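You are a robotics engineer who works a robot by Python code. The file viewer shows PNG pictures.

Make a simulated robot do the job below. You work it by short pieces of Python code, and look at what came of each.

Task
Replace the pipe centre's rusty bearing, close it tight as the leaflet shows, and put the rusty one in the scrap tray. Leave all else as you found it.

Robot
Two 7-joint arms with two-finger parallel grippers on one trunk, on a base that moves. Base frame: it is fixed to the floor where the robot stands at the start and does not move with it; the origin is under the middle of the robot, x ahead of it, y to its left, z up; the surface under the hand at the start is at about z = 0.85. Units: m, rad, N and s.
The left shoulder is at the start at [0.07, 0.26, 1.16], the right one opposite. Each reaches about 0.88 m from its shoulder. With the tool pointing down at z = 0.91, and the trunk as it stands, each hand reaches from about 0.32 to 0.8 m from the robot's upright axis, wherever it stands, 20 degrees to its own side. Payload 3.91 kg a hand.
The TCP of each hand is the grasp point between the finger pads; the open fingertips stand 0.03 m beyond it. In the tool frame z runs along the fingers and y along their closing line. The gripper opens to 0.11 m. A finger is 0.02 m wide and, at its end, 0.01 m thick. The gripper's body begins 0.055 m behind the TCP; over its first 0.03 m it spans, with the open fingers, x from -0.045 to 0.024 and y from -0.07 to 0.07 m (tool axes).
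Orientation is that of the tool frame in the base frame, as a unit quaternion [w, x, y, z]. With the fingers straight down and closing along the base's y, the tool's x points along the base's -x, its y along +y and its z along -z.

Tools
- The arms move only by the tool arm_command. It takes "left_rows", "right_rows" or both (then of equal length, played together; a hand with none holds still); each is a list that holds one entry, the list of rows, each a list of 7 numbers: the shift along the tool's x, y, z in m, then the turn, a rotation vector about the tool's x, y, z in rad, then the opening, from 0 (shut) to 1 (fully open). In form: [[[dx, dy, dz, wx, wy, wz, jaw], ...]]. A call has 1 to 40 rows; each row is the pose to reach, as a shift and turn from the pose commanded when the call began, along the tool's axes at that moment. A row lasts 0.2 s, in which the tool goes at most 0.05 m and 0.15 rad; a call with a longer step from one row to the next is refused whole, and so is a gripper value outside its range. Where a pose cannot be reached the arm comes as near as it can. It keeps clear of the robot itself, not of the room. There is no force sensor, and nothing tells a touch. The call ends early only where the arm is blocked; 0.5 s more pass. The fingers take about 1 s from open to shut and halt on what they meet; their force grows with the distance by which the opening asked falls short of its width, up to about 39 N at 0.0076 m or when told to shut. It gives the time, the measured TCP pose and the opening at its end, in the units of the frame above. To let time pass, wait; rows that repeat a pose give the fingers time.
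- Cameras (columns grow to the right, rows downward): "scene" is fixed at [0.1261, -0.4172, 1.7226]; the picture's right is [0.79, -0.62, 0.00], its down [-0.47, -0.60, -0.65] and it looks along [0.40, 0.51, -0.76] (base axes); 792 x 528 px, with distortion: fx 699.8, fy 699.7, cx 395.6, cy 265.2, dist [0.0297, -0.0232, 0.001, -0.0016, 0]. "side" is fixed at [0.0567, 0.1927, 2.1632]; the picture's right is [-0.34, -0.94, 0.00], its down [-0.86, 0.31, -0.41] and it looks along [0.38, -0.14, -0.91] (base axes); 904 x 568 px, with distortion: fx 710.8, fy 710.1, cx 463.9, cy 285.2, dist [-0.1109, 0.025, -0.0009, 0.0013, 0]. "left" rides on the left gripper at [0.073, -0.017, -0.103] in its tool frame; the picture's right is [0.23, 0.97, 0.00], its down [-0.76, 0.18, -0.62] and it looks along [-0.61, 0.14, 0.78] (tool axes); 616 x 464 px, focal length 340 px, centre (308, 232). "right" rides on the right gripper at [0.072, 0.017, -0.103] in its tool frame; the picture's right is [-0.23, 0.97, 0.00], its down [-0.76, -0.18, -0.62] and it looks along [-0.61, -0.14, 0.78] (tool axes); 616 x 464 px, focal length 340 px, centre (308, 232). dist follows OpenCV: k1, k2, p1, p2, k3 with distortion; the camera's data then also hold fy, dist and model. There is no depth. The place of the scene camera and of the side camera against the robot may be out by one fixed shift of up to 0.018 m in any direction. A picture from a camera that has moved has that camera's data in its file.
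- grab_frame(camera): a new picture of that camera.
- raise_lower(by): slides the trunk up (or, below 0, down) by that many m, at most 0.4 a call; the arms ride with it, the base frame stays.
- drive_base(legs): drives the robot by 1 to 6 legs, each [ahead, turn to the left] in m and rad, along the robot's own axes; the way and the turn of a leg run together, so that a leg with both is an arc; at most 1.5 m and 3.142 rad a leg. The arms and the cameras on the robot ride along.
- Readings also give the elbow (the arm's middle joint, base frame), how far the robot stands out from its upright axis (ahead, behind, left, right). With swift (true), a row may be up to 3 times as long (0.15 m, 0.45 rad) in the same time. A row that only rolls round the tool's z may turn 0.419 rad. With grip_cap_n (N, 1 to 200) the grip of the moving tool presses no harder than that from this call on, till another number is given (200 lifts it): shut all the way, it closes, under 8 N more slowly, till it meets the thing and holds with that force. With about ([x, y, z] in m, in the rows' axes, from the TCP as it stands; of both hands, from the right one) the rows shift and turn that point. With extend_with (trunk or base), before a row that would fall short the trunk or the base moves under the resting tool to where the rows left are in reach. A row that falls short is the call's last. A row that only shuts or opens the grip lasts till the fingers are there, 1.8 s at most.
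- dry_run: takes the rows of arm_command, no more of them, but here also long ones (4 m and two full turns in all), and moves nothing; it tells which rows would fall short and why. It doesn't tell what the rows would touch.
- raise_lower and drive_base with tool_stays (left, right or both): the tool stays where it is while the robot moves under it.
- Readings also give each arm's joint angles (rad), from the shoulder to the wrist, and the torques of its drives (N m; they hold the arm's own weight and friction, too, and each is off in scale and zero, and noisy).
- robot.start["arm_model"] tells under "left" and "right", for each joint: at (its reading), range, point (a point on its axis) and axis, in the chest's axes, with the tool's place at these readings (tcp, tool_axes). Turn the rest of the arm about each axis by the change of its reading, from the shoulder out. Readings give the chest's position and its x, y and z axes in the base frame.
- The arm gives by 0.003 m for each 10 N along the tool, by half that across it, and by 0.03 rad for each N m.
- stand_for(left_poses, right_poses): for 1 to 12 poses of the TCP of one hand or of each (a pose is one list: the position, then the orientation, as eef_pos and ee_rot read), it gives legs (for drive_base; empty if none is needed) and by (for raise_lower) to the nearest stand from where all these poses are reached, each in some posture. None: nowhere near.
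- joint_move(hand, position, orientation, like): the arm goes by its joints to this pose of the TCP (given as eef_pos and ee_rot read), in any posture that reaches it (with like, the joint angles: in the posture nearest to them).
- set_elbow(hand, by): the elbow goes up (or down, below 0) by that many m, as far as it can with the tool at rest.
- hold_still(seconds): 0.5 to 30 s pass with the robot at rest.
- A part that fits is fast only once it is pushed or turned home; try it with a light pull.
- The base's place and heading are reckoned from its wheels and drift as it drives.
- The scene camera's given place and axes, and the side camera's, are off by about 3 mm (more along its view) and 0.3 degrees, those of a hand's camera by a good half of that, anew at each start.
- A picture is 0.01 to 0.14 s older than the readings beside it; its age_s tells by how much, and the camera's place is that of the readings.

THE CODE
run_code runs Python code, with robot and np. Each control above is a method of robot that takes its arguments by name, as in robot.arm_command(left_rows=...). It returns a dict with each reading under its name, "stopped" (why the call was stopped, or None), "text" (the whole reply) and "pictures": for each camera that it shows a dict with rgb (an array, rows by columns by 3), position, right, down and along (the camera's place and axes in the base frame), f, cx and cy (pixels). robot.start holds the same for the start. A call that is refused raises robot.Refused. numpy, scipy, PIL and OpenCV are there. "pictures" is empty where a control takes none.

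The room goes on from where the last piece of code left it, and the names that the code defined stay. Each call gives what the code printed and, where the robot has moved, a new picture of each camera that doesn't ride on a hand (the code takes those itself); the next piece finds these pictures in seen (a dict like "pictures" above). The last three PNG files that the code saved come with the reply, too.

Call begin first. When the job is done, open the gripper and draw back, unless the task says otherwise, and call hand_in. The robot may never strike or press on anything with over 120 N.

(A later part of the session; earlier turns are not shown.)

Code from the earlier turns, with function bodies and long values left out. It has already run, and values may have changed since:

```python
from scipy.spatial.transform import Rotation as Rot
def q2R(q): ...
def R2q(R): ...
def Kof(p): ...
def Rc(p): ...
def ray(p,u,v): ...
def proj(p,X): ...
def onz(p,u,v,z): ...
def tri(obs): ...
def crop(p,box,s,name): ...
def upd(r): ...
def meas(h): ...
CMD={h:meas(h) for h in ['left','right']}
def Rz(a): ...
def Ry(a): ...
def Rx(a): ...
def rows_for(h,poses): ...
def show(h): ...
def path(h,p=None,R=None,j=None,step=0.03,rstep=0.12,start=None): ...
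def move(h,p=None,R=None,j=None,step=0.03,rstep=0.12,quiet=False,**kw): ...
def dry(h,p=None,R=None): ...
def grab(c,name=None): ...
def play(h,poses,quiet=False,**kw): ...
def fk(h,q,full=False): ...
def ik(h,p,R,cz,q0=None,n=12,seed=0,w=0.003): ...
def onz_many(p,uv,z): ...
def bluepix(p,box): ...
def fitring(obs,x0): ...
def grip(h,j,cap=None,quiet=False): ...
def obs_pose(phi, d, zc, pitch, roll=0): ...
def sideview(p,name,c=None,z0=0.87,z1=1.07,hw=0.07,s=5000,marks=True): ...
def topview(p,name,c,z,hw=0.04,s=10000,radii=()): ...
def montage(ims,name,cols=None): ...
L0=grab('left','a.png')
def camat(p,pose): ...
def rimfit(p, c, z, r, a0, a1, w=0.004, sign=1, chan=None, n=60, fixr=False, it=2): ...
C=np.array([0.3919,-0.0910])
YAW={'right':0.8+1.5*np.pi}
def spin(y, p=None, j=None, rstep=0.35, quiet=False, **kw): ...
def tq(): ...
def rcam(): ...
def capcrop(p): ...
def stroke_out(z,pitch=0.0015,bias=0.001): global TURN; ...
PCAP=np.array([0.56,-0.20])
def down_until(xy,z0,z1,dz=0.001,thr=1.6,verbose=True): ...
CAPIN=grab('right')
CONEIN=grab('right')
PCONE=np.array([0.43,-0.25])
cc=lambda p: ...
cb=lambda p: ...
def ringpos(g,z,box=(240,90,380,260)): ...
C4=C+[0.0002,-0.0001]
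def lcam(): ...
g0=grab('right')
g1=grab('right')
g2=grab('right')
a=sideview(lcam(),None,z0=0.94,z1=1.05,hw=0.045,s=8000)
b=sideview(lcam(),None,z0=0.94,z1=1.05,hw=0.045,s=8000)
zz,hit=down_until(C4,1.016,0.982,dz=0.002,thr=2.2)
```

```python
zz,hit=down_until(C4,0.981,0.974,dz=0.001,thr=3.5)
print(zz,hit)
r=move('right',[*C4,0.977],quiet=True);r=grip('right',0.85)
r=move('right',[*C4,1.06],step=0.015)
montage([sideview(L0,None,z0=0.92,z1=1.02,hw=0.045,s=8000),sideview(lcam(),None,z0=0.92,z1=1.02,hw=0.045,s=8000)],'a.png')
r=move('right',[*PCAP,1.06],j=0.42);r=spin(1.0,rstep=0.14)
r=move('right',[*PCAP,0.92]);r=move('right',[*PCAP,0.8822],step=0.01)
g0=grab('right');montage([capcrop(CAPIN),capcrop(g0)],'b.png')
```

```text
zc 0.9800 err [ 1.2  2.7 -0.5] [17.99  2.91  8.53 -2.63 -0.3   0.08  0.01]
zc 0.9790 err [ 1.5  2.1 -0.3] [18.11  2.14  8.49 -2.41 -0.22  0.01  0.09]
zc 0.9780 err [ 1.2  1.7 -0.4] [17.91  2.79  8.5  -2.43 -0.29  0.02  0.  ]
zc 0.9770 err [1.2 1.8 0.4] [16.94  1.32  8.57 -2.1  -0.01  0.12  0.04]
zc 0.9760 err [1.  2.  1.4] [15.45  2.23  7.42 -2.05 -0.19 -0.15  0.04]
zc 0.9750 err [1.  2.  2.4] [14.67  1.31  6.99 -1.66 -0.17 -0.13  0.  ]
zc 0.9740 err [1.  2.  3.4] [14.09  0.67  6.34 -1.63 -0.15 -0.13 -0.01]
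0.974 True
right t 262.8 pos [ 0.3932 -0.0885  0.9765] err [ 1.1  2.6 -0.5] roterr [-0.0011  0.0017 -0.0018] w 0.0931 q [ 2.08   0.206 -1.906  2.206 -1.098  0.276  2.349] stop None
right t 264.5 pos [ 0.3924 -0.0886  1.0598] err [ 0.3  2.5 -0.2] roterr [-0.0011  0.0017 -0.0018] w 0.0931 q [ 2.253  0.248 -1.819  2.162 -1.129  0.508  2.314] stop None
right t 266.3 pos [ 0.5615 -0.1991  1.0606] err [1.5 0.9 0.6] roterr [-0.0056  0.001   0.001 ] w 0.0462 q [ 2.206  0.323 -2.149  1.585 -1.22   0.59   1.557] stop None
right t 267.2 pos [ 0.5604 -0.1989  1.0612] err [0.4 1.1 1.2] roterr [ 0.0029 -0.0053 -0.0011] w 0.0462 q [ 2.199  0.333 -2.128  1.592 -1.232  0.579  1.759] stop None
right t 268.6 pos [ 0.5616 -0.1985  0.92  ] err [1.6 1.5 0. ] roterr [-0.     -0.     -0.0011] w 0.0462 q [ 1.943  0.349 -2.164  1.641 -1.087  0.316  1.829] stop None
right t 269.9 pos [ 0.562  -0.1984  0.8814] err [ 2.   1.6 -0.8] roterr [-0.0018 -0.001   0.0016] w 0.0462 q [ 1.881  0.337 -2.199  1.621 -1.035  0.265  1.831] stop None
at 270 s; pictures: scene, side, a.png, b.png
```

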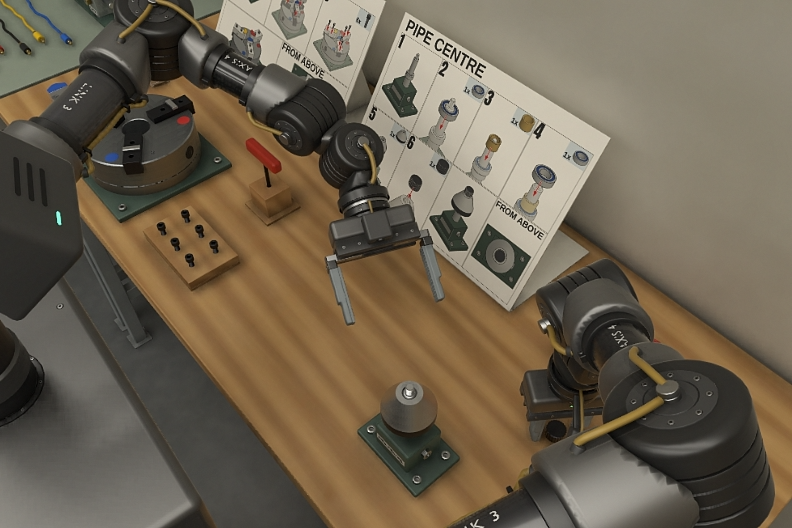

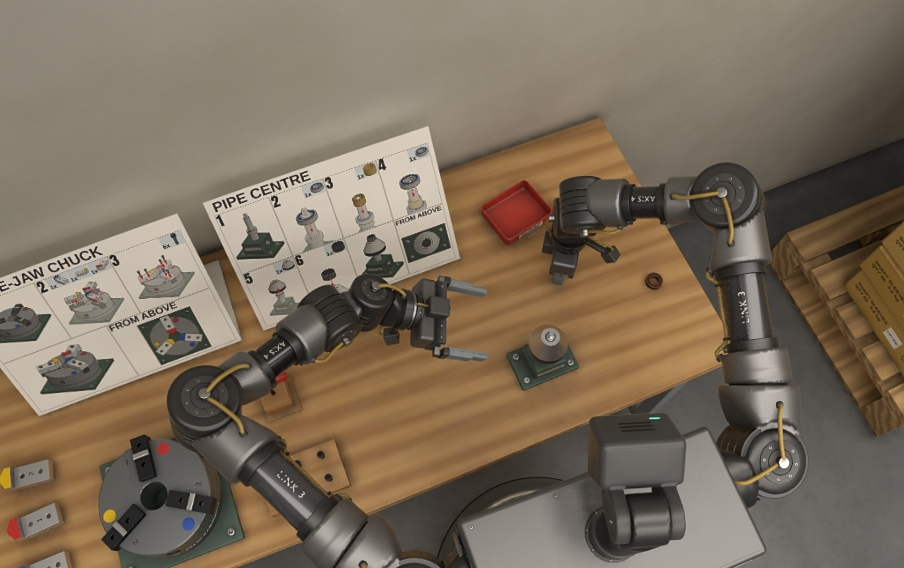

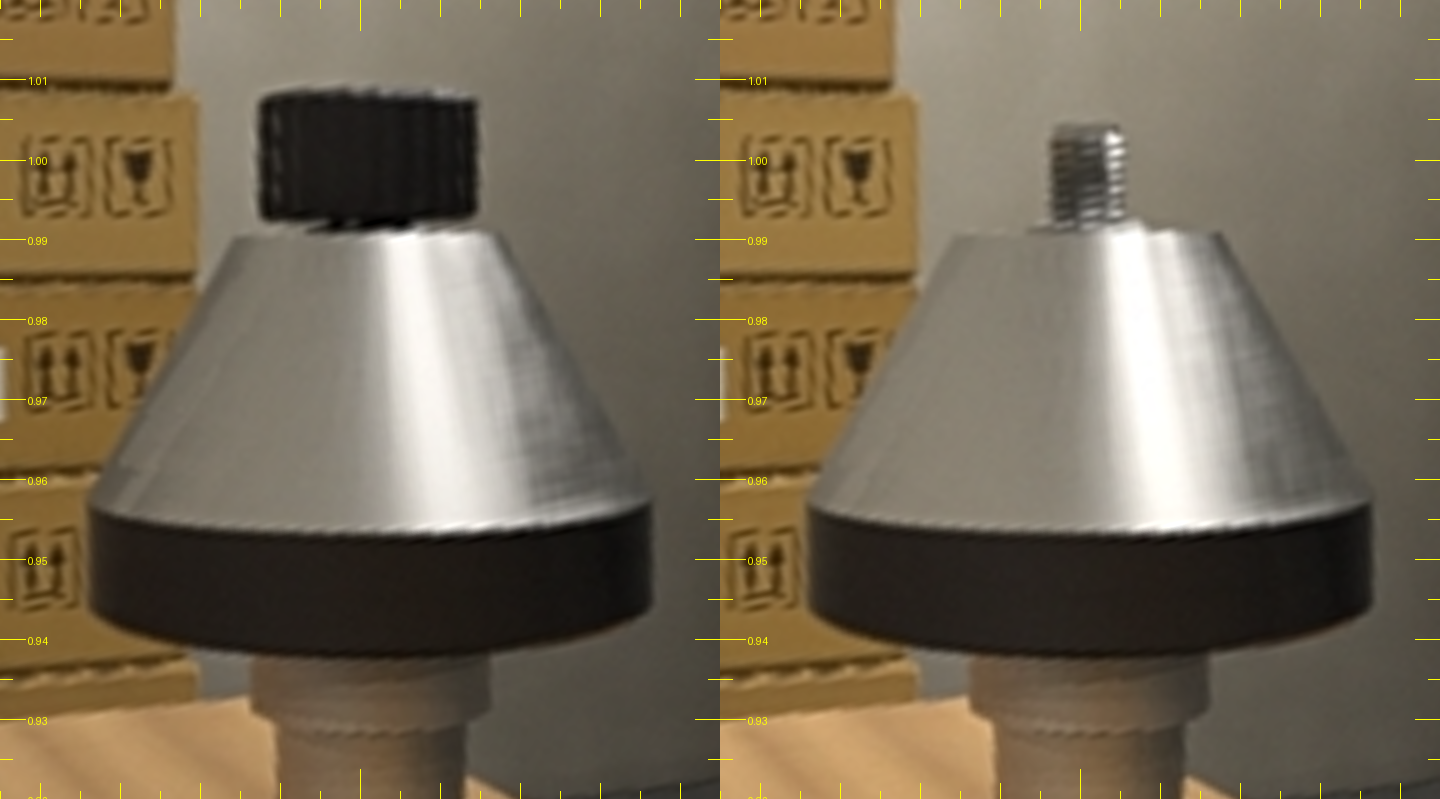

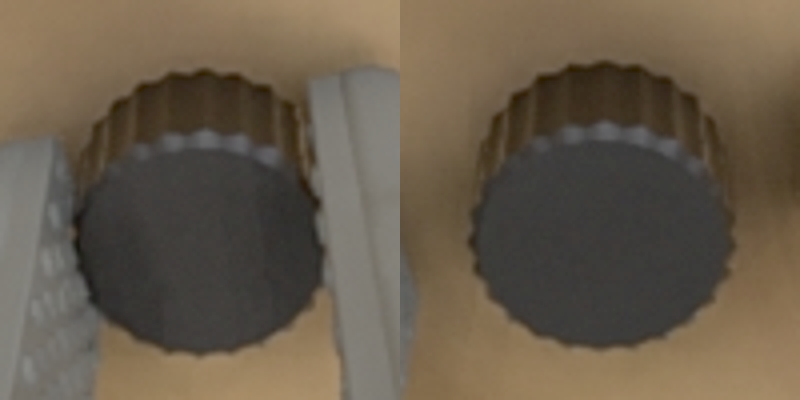

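```python
p=CMD['right'][0]+CMD['right'][1]@np.array([0.0007,0.0002,0]);r=move('right',p+[0,0,0.004],quiet=True);r=move('right',p)
g0=grab('right')
r=grip('right',0,cap=200);g1=grab('right')
r=move('right',[p[0],p[1],0.91],step=0.01);g2=grab('right')
montage([capcrop(x) for x in [CAPIN,g0,g1,g2]],'b.png',2)
r=move('right',[*PCAP,1.065]);r=spin(1.2,rstep=0.14)
r=move('right',[*C,1.065]);r=spin(6.25,rstep=0.35)
a=sideview(lcam(),None,z0=0.97,z1=1.05,hw=0.035,s=10000)
r=move('right',[*C,1.041],step=0.005)
b=sideview(lcam(),None,z0=0.97,z1=1.05,hw=0.035,s=10000)
montage([a,b],'a.png');g3=grab('right');crop(g3,(226,110,386,250),6,'c.png')
```

```text
right t 270.8 pos [ 0.5591 -0.1987  0.8818] err [-0.3535  1.781  -0.4   ] roterr [-0.     -0.      0.0016] w 0.0462 q [ 1.88   0.34  -2.196  1.627 -1.038  0.262  1.833] stop None
right t 271.8 pos [ 0.5593 -0.199   0.8823] err [-0.1535  1.481   0.1   ] roterr [ 0.001  -0.0018  0.0016] w 0.0255 q [ 1.881  0.342 -2.196  1.628 -1.038  0.262  1.831] stop None
right t 272.9 pos [ 0.5607 -0.1988  0.9095] err [ 1.2465  1.681  -0.5   ] roterr [-0.0008 -0.0027  0.0033] w 0.0255 q [ 1.929  0.349 -2.173  1.639 -1.075  0.302  1.829] stop None
right t 274.7 pos [ 0.5614 -0.1983  1.0651] err [1.4 1.7 0.1] roterr [-0.0018 -0.001  -0.0011] w 0.0255 q [ 2.208  0.326 -2.129  1.578 -1.241  0.595  1.747] stop None
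right t 275.5 pos [ 0.5626 -0.1982  1.0663] err [2.6 1.8 1.3] roterr [ 0.0017  0.0011 -0.0018] w 0.0255 q [ 2.217  0.321 -2.15   1.578 -1.22   0.606  1.555] stop None
right t 277.5 pos [ 0.3931 -0.0901  1.0636] err [ 1.2  0.9 -1.4] roterr [0.0005 0.0028 0.0026] w 0.0255 q [ 2.257  0.253 -1.812  2.162 -1.134  0.517  2.307] stop None
right t 281.8 pos [ 0.3925 -0.0879  1.0644] err [ 0.6  3.1 -0.6] roterr [-0.006   0.0021 -0.0008] w 0.0255 q [ 2.388  0.208 -1.991  2.164 -0.929  0.539 -2.719] stop None
right t 283.1 pos [ 0.3923 -0.0889  1.041 ] err [0.4 2.1 0. ] roterr [-0.     -0.002  -0.0008] w 0.0255 q [ 2.337  0.197 -2.005  2.19  -0.922  0.466 -2.7  ] stop None
at 283 s; pictures: scene, side, b.png, a.png, c.png
```

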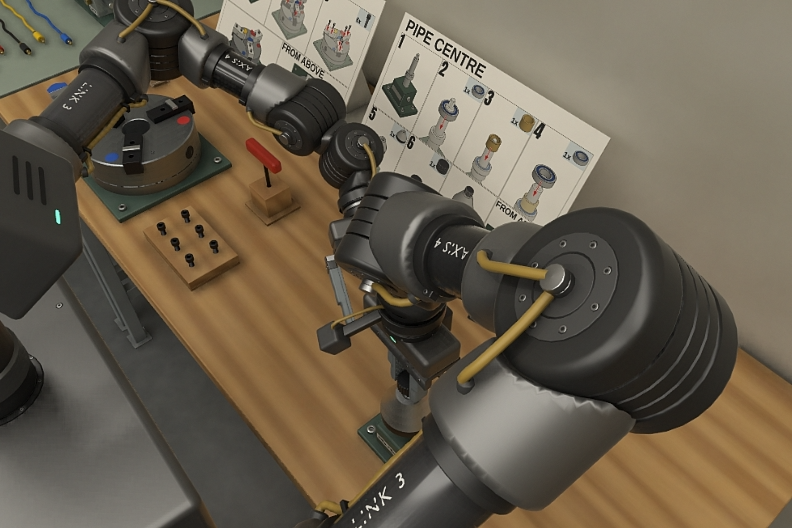

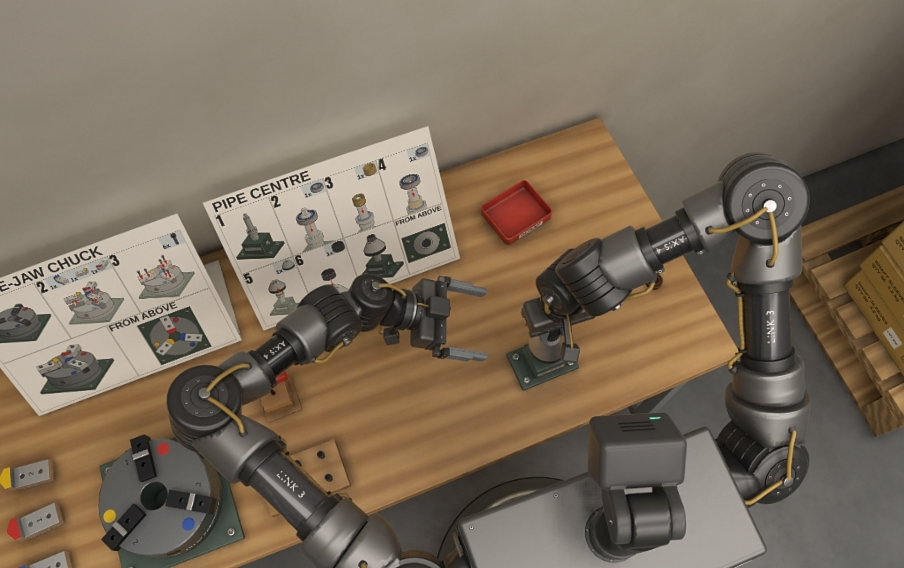

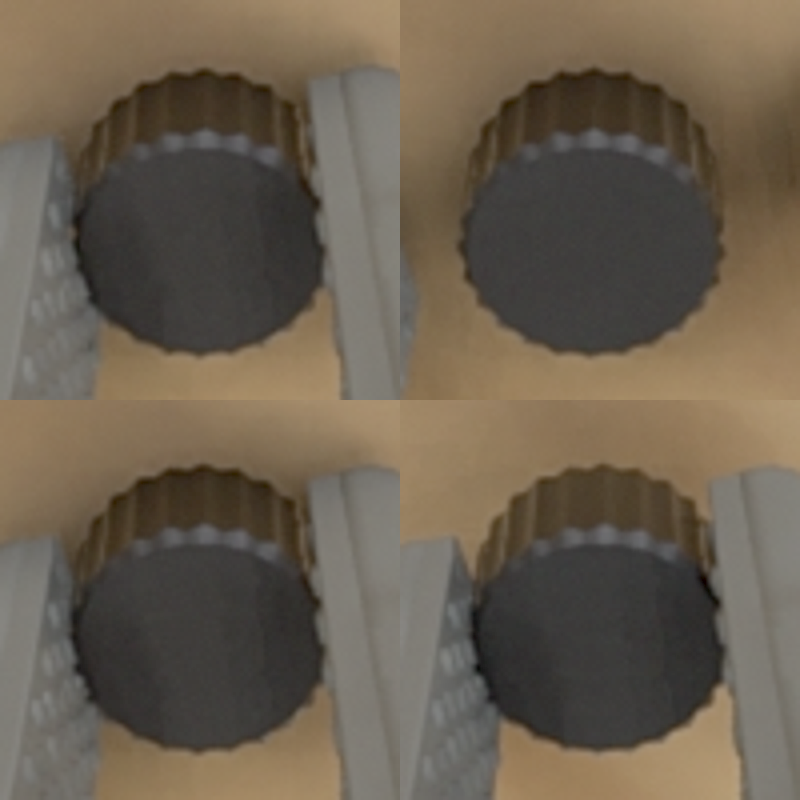

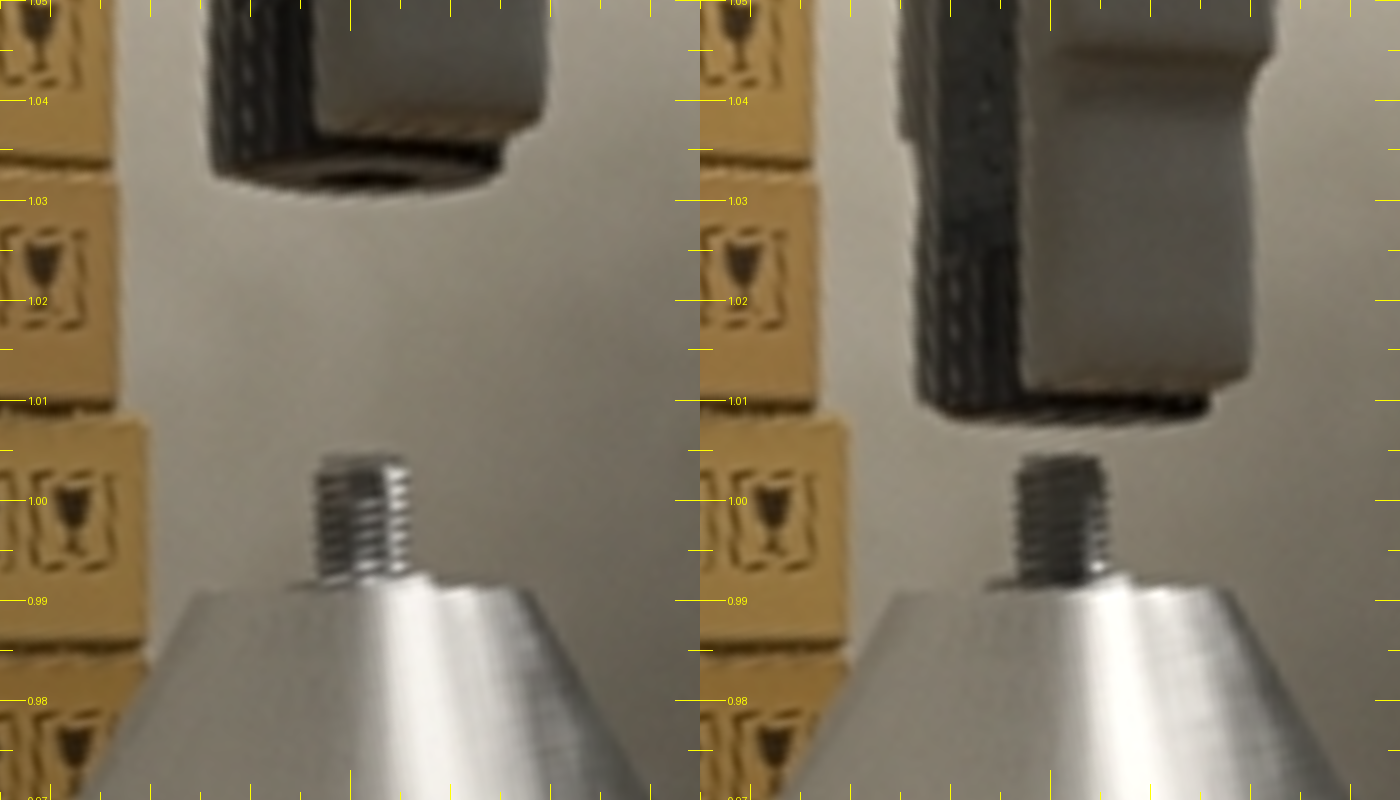

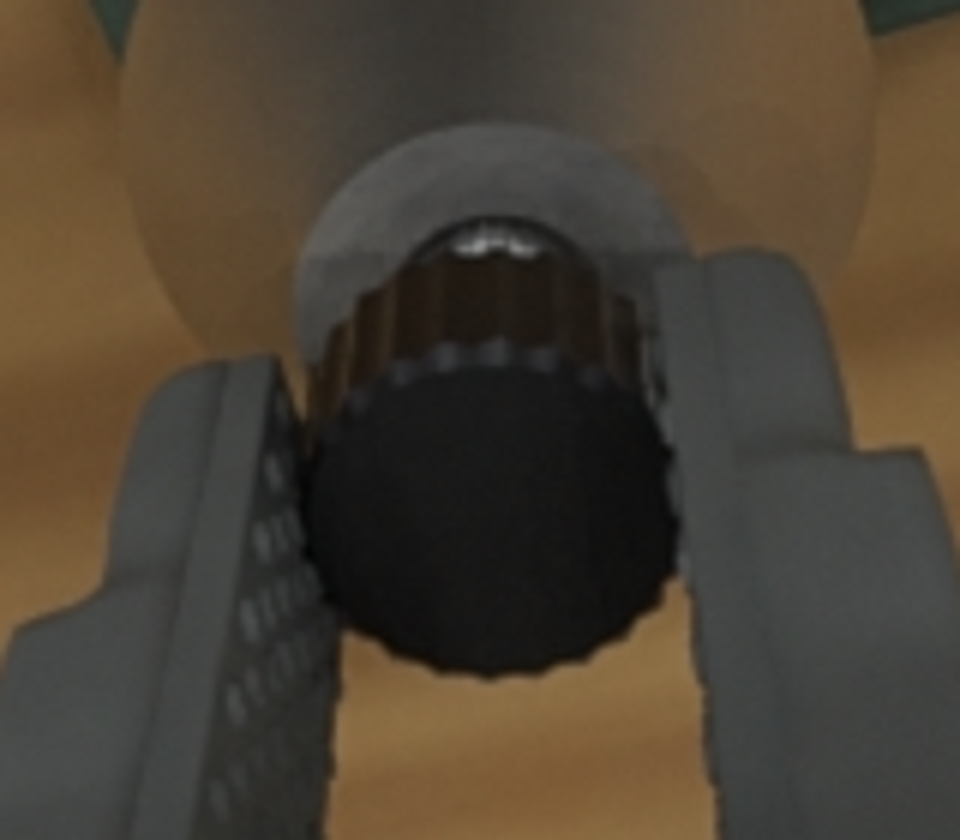

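```python
C5=C+[0.0011,-0.0003]
r=move('right',[*C5,1.043],quiet=True);r=move('right',[*C5,1.0395],step=0.002)
a=sideview(lcam(),None,z0=0.97,z1=1.05,hw=0.035,s=10000)
zz,hit=down_until(C5,1.038,1.029,dz=0.001,thr=1.6);print(zz,hit)
b=sideview(lcam(),None,z0=0.97,z1=1.05,hw=0.035,s=10000)
montage([a,b],'a.png');g3=grab('right');crop(g3,(226,110,386,250),6,'c.png')
```

```text
right t 284.4 pos [ 0.3939 -0.089   1.0397] err [0.9 2.3 0.2] roterr [-0.     -0.002  -0.0008] w 0.0255 q [ 2.332  0.199 -2.009  2.185 -0.923  0.463 -2.707] stop None
zc 1.0370 err [ 1.5  1.6 -0.9] [14.32  2.52  6.55 -3.32 -0.16  0.13  0.01]
zc 1.0360 err [-0.2  2.  -0.6] [14.77  1.75  6.53 -2.89 -0.24 -0.04  0.11]
zc 1.0350 err [ 1.2  1.  -0.2] [14.44  2.31  6.85 -3.24 -0.28  0.09  0.07]
zc 1.0340 err [1.2 1.  0.8] [15.01  2.75  6.65 -3.26 -0.26 -0.04  0.12]
zc 1.0330 err [ 0.5  1.8 -0.3] [14.54  2.26  6.86 -3.11 -0.31 -0.13  0.14]
zc 1.0320 err [ 1.   1.2 -1.1] [15.25  2.34  6.72 -3.67 -0.43 -0.16  0.01]
zc 1.0310 err [ 0.9  1.3 -0.1] [14.43  2.58  6.86 -3.17 -0.19 -0.19  0.07]
zc 1.0300 err [0.9 1.3 0.9] [13.55  1.51  6.18 -3.02 -0.21 -0.11  0.01]
zc 1.0290 err [0.9 1.3 1.9] [12.37  1.2   5.75 -2.45 -0.13 -0.13  0.  ]
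1.029000000000001 True
at 289 s; pictures: scene, side, a.png, c.png
```

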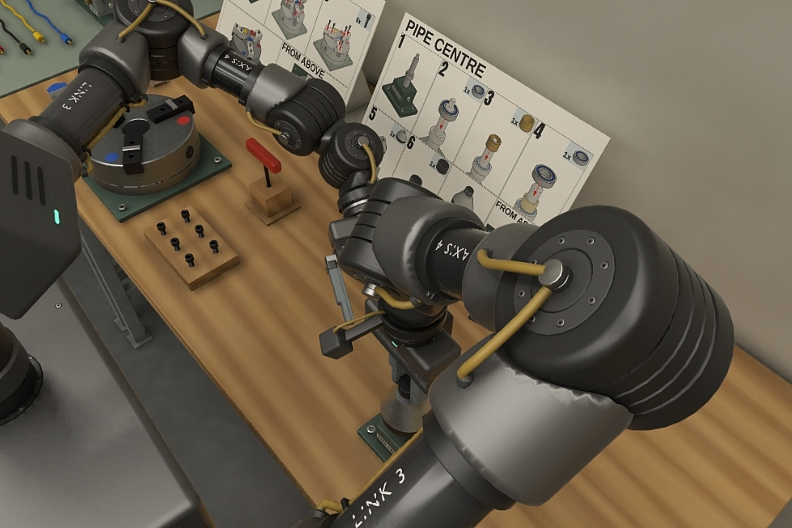

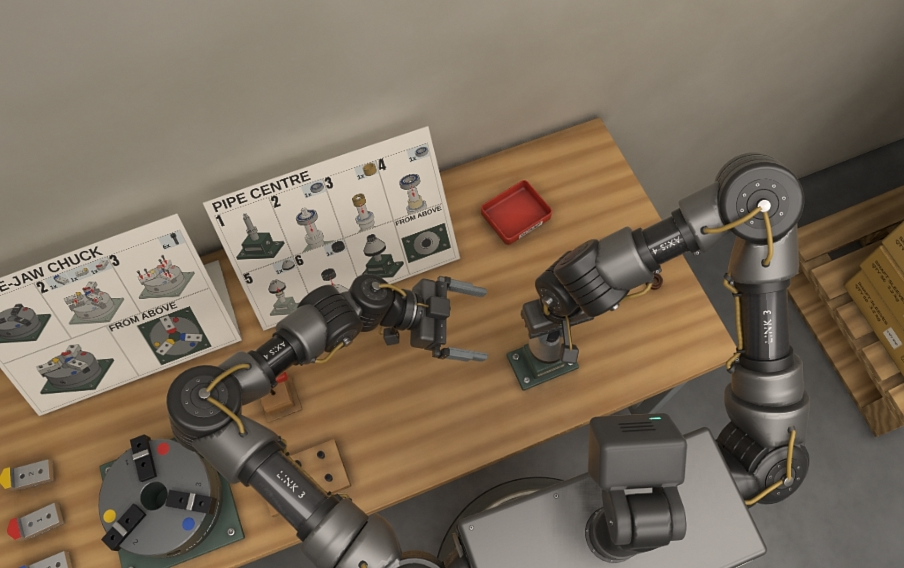

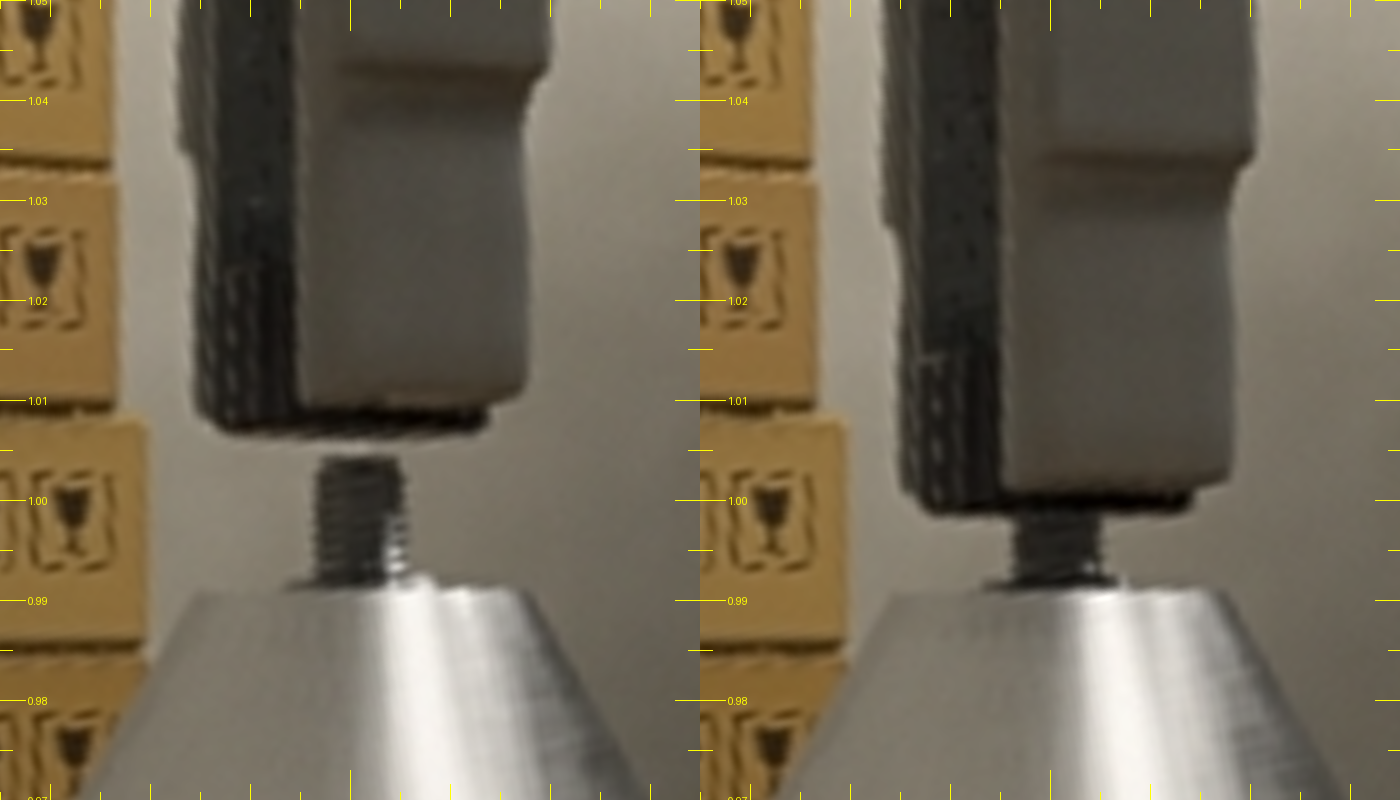

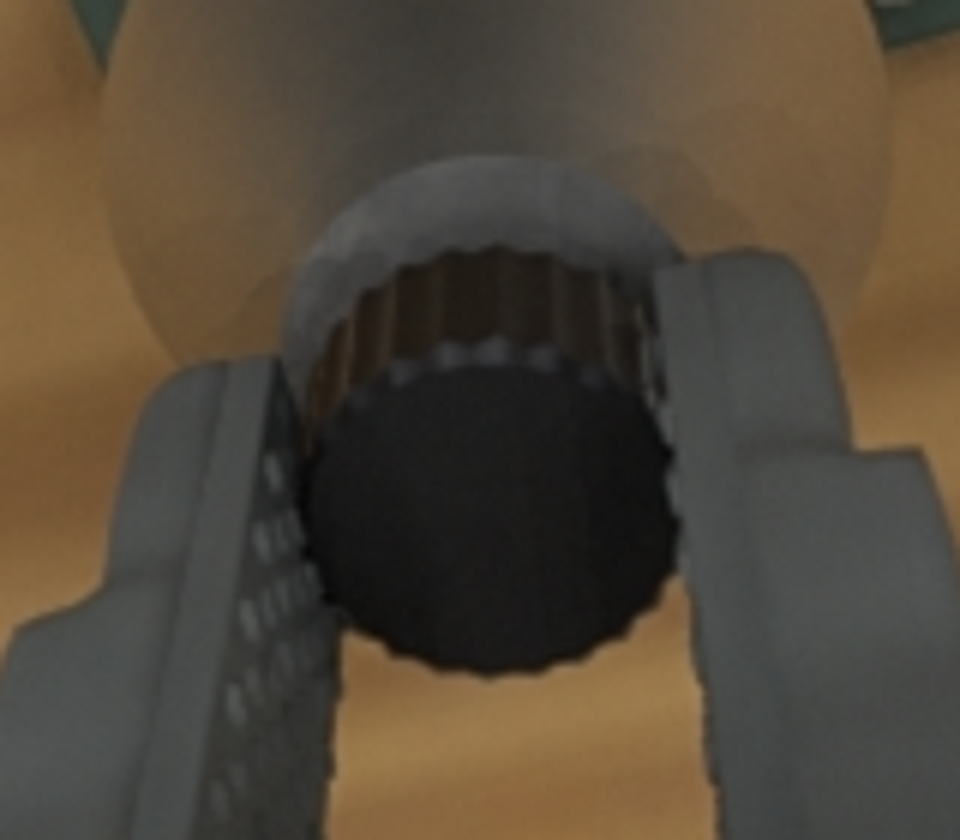

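```python
TIN=0.0
z=1.0312
def turn_in(z,ys,bias=0.0015,pitch=0.0015,lim=0.2,xy=None):
    global TIN
    xy=C4 if xy is None else xy
    for y in ys:
        d=YAW['right']-y;TIN+=d;z-=pitch*d/(2*np.pi)
        r=spin(y,[*xy,z-bias],rstep=0.14,quiet=True);p,R=meas('right');t=tq()
        print('in %.2f yaw %.2f z %.4f dz %.1f'%(TIN,y,z,(p[2]-z)*1000),t,'lag %.4f'%Rot.from_matrix(R@CMD['right'][1].T).as_rotvec()[2],r['right_gripper_width'])
        if t[6]>0.07+lim: return z,True
    return z,False
z,tight=turn_in(z,[5.5,4.7,3.9,3.1,2.3,1.5,0.75])
a=sideview(lcam(),None,z0=0.97,z1=1.05,hw=0.035,s=10000)
r=move('right',[*C4,z+0.002]);print(tq())
b=sideview(lcam(),None,z0=0.97,z1=1.05,hw=0.035,s=10000)
r=move('right',[*C4,z]);montage([a,b],'a.png')
```

```text
in 0.75 yaw 5.50 z 1.0310 dz -0.3 [13.12  1.62  7.16 -2.59  0.49  0.26  0.07] lag 0.0055 0.0255
in 1.55 yaw 4.70 z 1.0308 dz -0.3 [12.83  0.92  6.71 -1.78  0.45  0.15  0.08] lag -0.0018 0.0255
in 2.35 yaw 3.90 z 1.0306 dz 0.8 [12.76  0.83  6.7  -1.85  0.35  0.19  0.09] lag -0.0022 0.0255
in 3.15 yaw 3.10 z 1.0304 dz 0.9 [14.2   1.16  6.45 -2.47 -0.37 -0.1   0.06] lag 0.0036 0.0255
in 3.95 yaw 2.30 z 1.0303 dz 0.8 [13.29  1.19  6.36 -2.19 -0.16 -0.03  0.12] lag 0.0056 0.0255
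in 4.75 yaw 1.50 z 1.0301 dz 0.8 [12.68  0.34  6.96 -1.63  0.46  0.47  0.04] lag -0.0042 0.0255
in 5.50 yaw 0.75 z 1.0299 dz -0.3 [13.79  1.85  7.03 -2.2  -0.15  0.    0.11] lag 0.0054 0.0255
right t 300.4 pos [ 0.3934 -0.089   1.0296] err [ 1.3    2.1   -2.287] roterr [-0.0019 -0.0007  0.0054] w 0.0255 q [ 2.204  0.23  -1.866  2.19  -1.094  0.422  2.782] stop None
[17.18  2.77  8.14 -3.33 -0.54 -0.25  0.1 ]
right t 300.7 pos [ 0.3934 -0.089   1.0296] err [ 1.3    2.1   -0.287] roterr [-0.0019 -0.0007  0.0054] w 0.0255 q [ 2.203  0.23  -1.866  2.189 -1.094  0.421  2.782] stop None
at 301 s; pictures: scene, side, a.png
```

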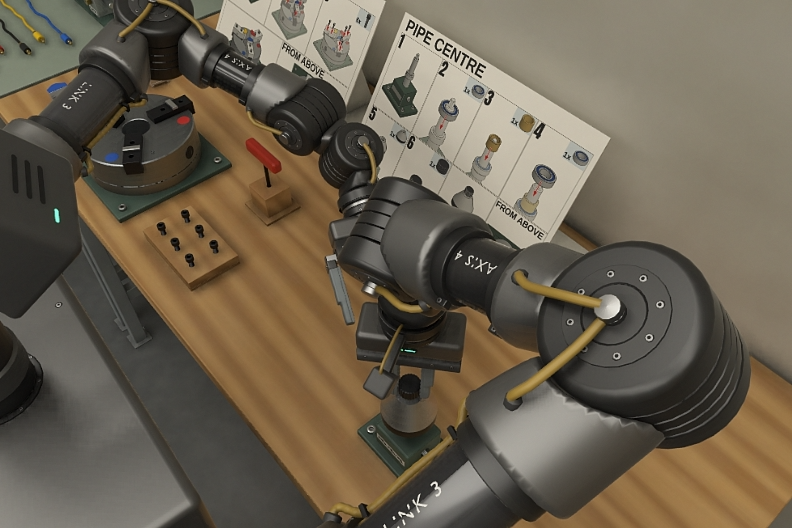

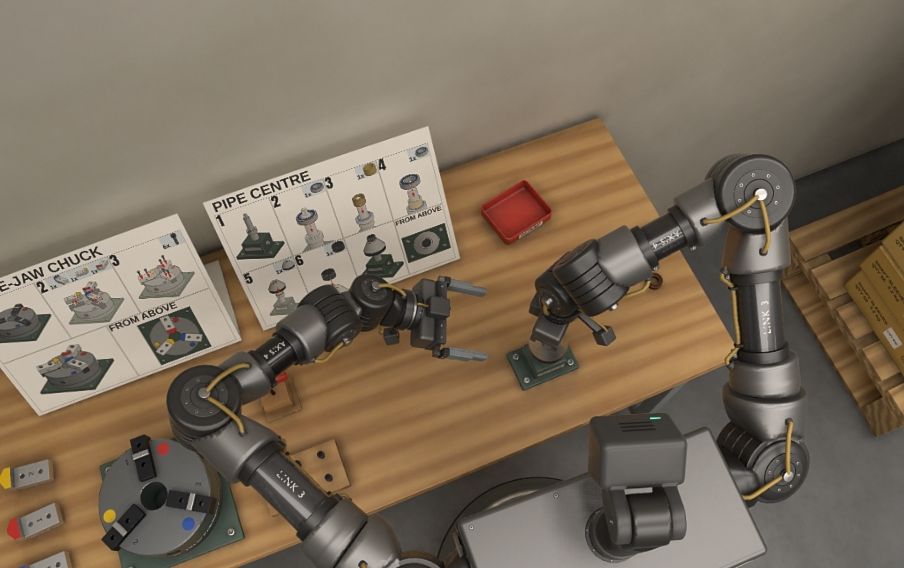

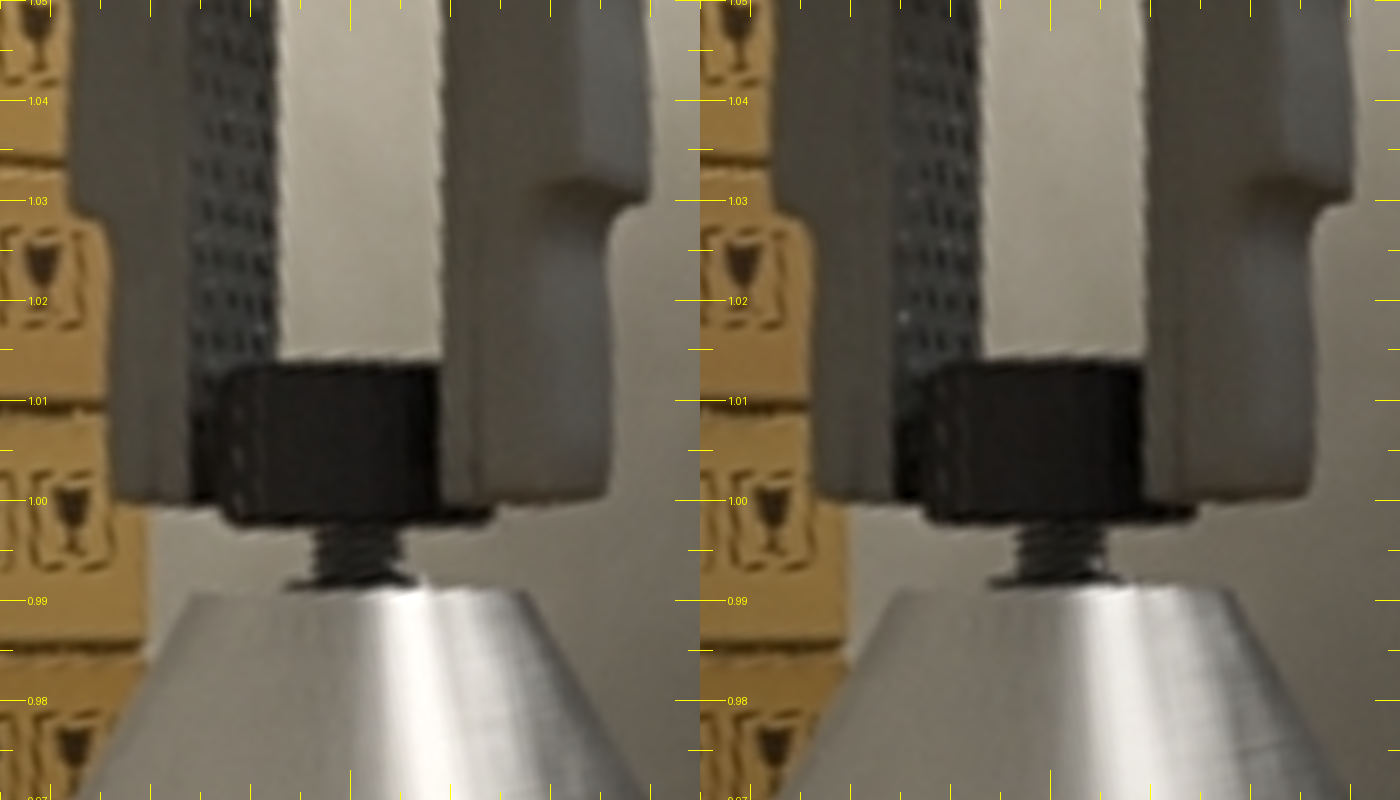

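```python
ims=[]
for k in range(3):
    r=move('right',[*C4,z],quiet=True);r=grip('right',0.4,quiet=True)
    ims.append(sideview(lcam(),None,z0=0.975,z1=1.025,hw=0.025,s=10000))
    r=spin(6.25,[*C4,z],rstep=0.4,quiet=True)
    r=grip('right',0)
    z,tight=turn_in(z,[5.5,4.7,3.9,3.1,2.3,1.5,0.75],bias=0.0005)
    if tight:break
r=move('right',[*C4,z],quiet=True);r=grip('right',0.4,quiet=True)
ims.append(sideview(lcam(),None,z0=0.975,z1=1.025,hw=0.025,s=10000))
ims.append(sideview(L0,None,z0=0.975,z1=1.025,hw=0.025,s=10000))
montage(ims,'a.png',3)
```

```text
right t 306.4 pos [ 0.3937 -0.0897  1.0296] err [ 1.6    1.4   -0.287] roterr [-0.     -0.      0.0052] w 0.0262 q [ 2.318  0.19  -2.019  2.196 -0.915  0.435 -2.704] stop None
in 6.25 yaw 5.50 z 1.0297 dz -0.3 [15.13  1.93  6.37 -3.27 -0.06  0.21 -0.01] lag 0.0018 0.0262
in 7.05 yaw 4.70 z 1.0295 dz -0.3 [14.59  2.38  7.04 -2.66 -0.36 -0.1   0.06] lag 0.0039 0.0262
in 7.85 yaw 3.90 z 1.0293 dz -0.7 [13.85  2.05  6.56 -2.87 -0.32 -0.11  0.07] lag -0.0004 0.0262
in 8.65 yaw 3.10 z 1.0291 dz -0.7 [15.28  2.2   6.94 -2.87 -0.33 -0.12  0.1 ] lag -0.0024 0.0262
in 9.45 yaw 2.30 z 1.0289 dz -0.7 [14.37  1.28  7.95 -2.52  0.24  0.28  0.11] lag 0.0029 0.0262
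in 10.25 yaw 1.50 z 1.0288 dz -0.1 [14.09  0.9   7.45 -1.94  0.8   0.52  0.07] lag 0.0001 0.0262
in 11.00 yaw 0.75 z 1.0286 dz 0.0 [14.31  1.19  7.66 -2.6   0.4   0.39  0.08] lag -0.0009 0.0262
right t 323.5 pos [ 0.3928 -0.0896  1.0276] err [ 0.7     1.5    -0.9739] roterr [-0.004   0.0001  0.0052] w 0.0256 q [ 2.309  0.19  -2.016  2.197 -0.922  0.431 -2.704] stop None
in 11.75 yaw 5.50 z 1.0284 dz -0.6 [15.28  3.55  6.85 -2.69 -0.66  0.24  0.05] lag -0.0027 0.0256
in 12.55 yaw 4.70 z 1.0282 dz -0.6 [15.56  1.92  6.98 -2.42 -0.81  0.44  0.01] lag -0.0018 0.0256
in 13.35 yaw 3.90 z 1.0280 dz -0.6 [16.07  2.22  6.85 -2.42 -0.82  0.34  0.1 ] lag -0.0004 0.0256
in 14.15 yaw 3.10 z 1.0278 dz -0.5 [15.81  2.6   6.78 -1.94 -0.92  0.32  0.06] lag -0.0024 0.0256
in 14.95 yaw 2.30 z 1.0276 dz -1.0 [15.97  2.57  7.1  -2.36 -1.03  0.4   0.08] lag -0.0007 0.0256
in 15.75 yaw 1.50 z 1.0274 dz -1.0 [15.62  2.93  7.15 -2.95 -0.82  0.41  0.09] lag -0.0014 0.0256
in 16.50 yaw 0.75 z 1.0273 dz -1.1 [16.23  2.32  7.81 -2.22 -0.68  0.47  0.03] lag -0.0027 0.0256
right t 340.8 pos [ 0.3931 -0.089   1.0265] err [ 1.      2.1    -0.7609] roterr [-0.0001 -0.004   0.0012] w 0.0259 q [ 2.313  0.188 -2.023  2.199 -0.913  0.424 -2.7  ] stop None
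in 17.25 yaw 5.50 z 1.0271 dz -0.8 [14.24  2.78  7.07 -2.81 -0.13 -0.2   0.08] lag -0.0009 0.0259
in 18.05 yaw 4.70 z 1.0269 dz -0.8 [14.36  2.71  7.01 -3.2  -0.34 -0.17  0.03] lag 0.0011 0.0259
in 18.85 yaw 3.90 z 1.0267 dz -0.9 [15.14  2.04  6.93 -2.78 -0.46 -0.25  0.07] lag -0.0022 0.0259
in 19.65 yaw 3.10 z 1.0265 dz -0.9 [14.66  1.62  6.96 -2.85 -0.45 -0.08  0.07] lag -0.0024 0.0259
in 20.45 yaw 2.30 z 1.0263 dz -0.9 [15.    2.38  7.1  -2.95 -0.34 -0.16  0.08] lag 0.0011 0.0259
in 21.25 yaw 1.50 z 1.0261 dz -0.8 [13.92  1.91  6.73 -1.62 -0.27  0.13 -0.01] lag -0.0014 0.0259
in 22.00 yaw 0.75 z 1.0259 dz -0.8 [15.16  1.67  7.44 -2.71 -0.35 -0.12  0.08] lag -0.0027 0.0259
at 353 s; pictures: scene, side, a.png
```

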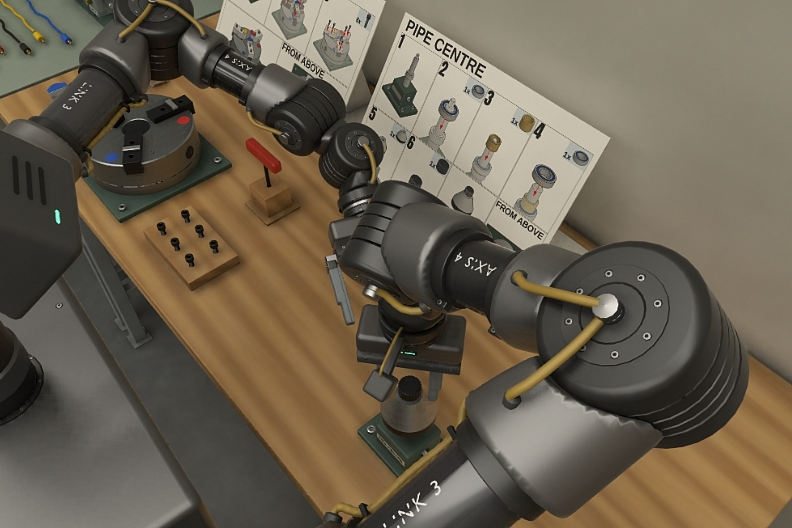

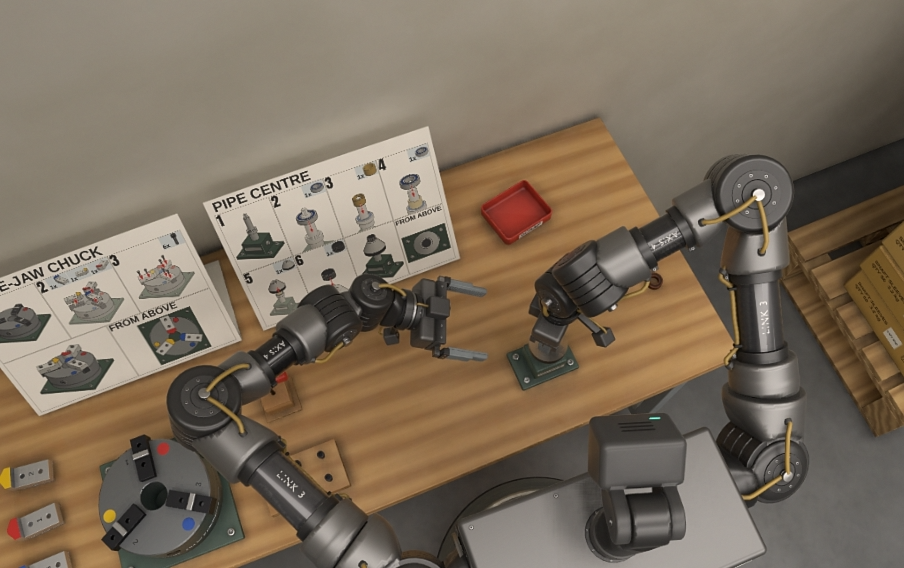

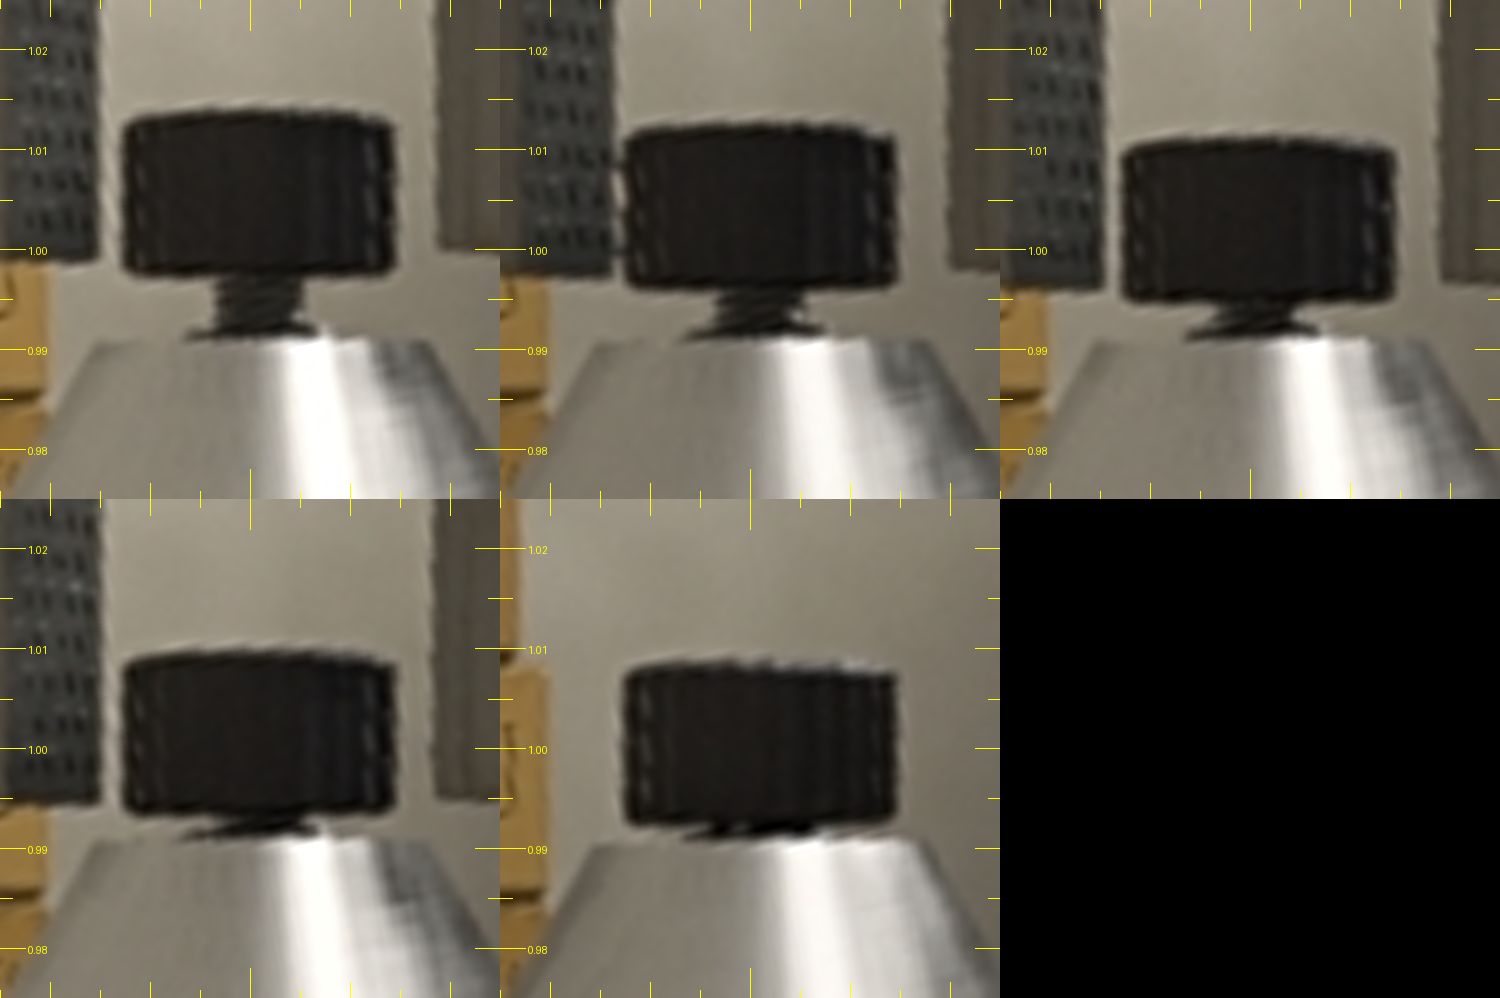

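```python
r=spin(6.25,[*C4,z],rstep=0.4,quiet=True)
r=grip('right',0)
z,tight=turn_in(z,[5.5,4.7,3.9,3.5]+list(np.arange(3.3,0.9,-0.12)),bias=0.0005,lim=0.13)
print(tight)
capcrop(grab('right')).save('b.png')
```

```text
right t 357.4 pos [ 0.394  -0.0899  1.0249] err [ 1.9     1.2    -1.0479] roterr [-0.     -0.002   0.0012] w 0.0256 q [ 2.314  0.187 -2.033  2.199 -0.902  0.421 -2.698] stop None
in 22.75 yaw 5.50 z 1.0258 dz -0.8 [14.55  2.62  6.71 -2.82 -0.24 -0.07  0.09] lag -0.0027 0.0256
in 23.55 yaw 4.70 z 1.0256 dz -0.8 [15.24  2.52  7.22 -3.15 -0.37 -0.14  0.07] lag 0.0011 0.0256
in 24.35 yaw 3.90 z 1.0254 dz -0.8 [14.89  1.98  6.84 -3.14 -0.5  -0.11  0.05] lag -0.0030 0.0256
in 24.75 yaw 3.50 z 1.0253 dz -0.4 [15.94  1.44  6.72 -2.82 -0.52 -0.18  0.18] lag -0.0005 0.0256
in 24.95 yaw 3.30 z 1.0252 dz -0.3 [15.51  2.1   7.08 -2.6  -0.41  0.04  0.32] lag 0.0099 0.0256
True
at 364 s; pictures: scene, side, b.png
```

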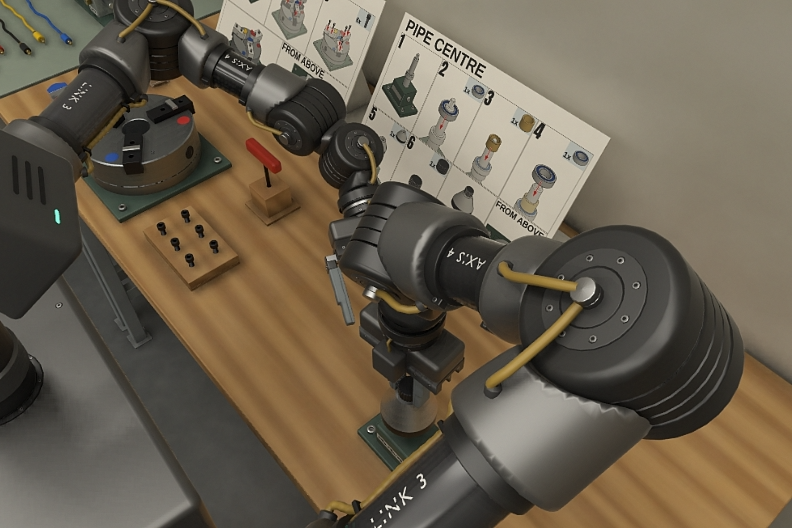

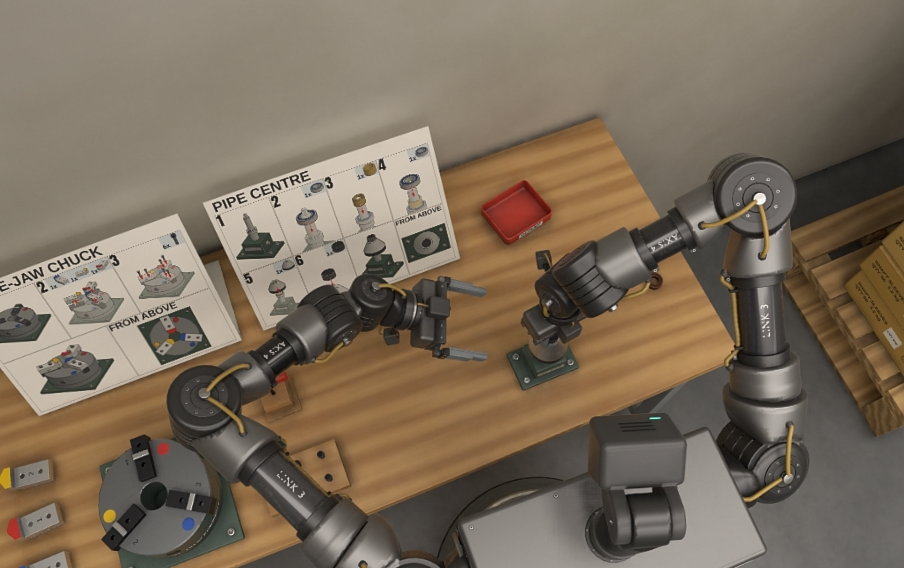

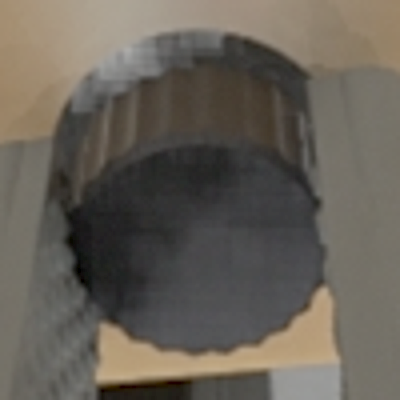

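```python
ims=[capcrop(grab('right'))]
for k in range(11):
    z,tight=turn_in(z,[YAW['right']-0.04],bias=0.0005,lim=0.55)
    ims.append(capcrop(grab('right')))
    if tight:break
montage(ims,'b.png',4)
```

```text
in 24.99 yaw 3.26 z 1.0252 dz -0.3 [14.65  1.89  6.71 -3.37 -0.44  0.04  0.33] lag 0.0097 0.0256
in 25.03 yaw 3.22 z 1.0252 dz -0.4 [14.53  2.13  6.99 -3.22 -0.45  0.02  0.38] lag 0.0096 0.0256
in 25.07 yaw 3.18 z 1.0252 dz -0.4 [14.94  2.62  7.05 -3.24 -0.42 -0.09  0.36] lag 0.0136 0.0256
in 25.11 yaw 3.14 z 1.0252 dz -0.4 [15.03  2.11  7.14 -3.29 -0.42  0.03  0.37] lag 0.0096 0.0256
in 25.15 yaw 3.10 z 1.0252 dz -0.4 [14.86  2.66  7.04 -3.34 -0.44  0.06  0.45] lag 0.0116 0.0256
in 25.19 yaw 3.06 z 1.0252 dz -0.4 [14.64  2.57  6.9  -3.07 -0.42  0.05  0.56] lag 0.0156 0.0253
in 25.23 yaw 3.02 z 1.0252 dz -0.4 [14.8   2.69  6.79 -3.16 -0.45  0.09  0.64] lag 0.0196 0.0253
at 367 s; pictures: scene, side, b.png
```

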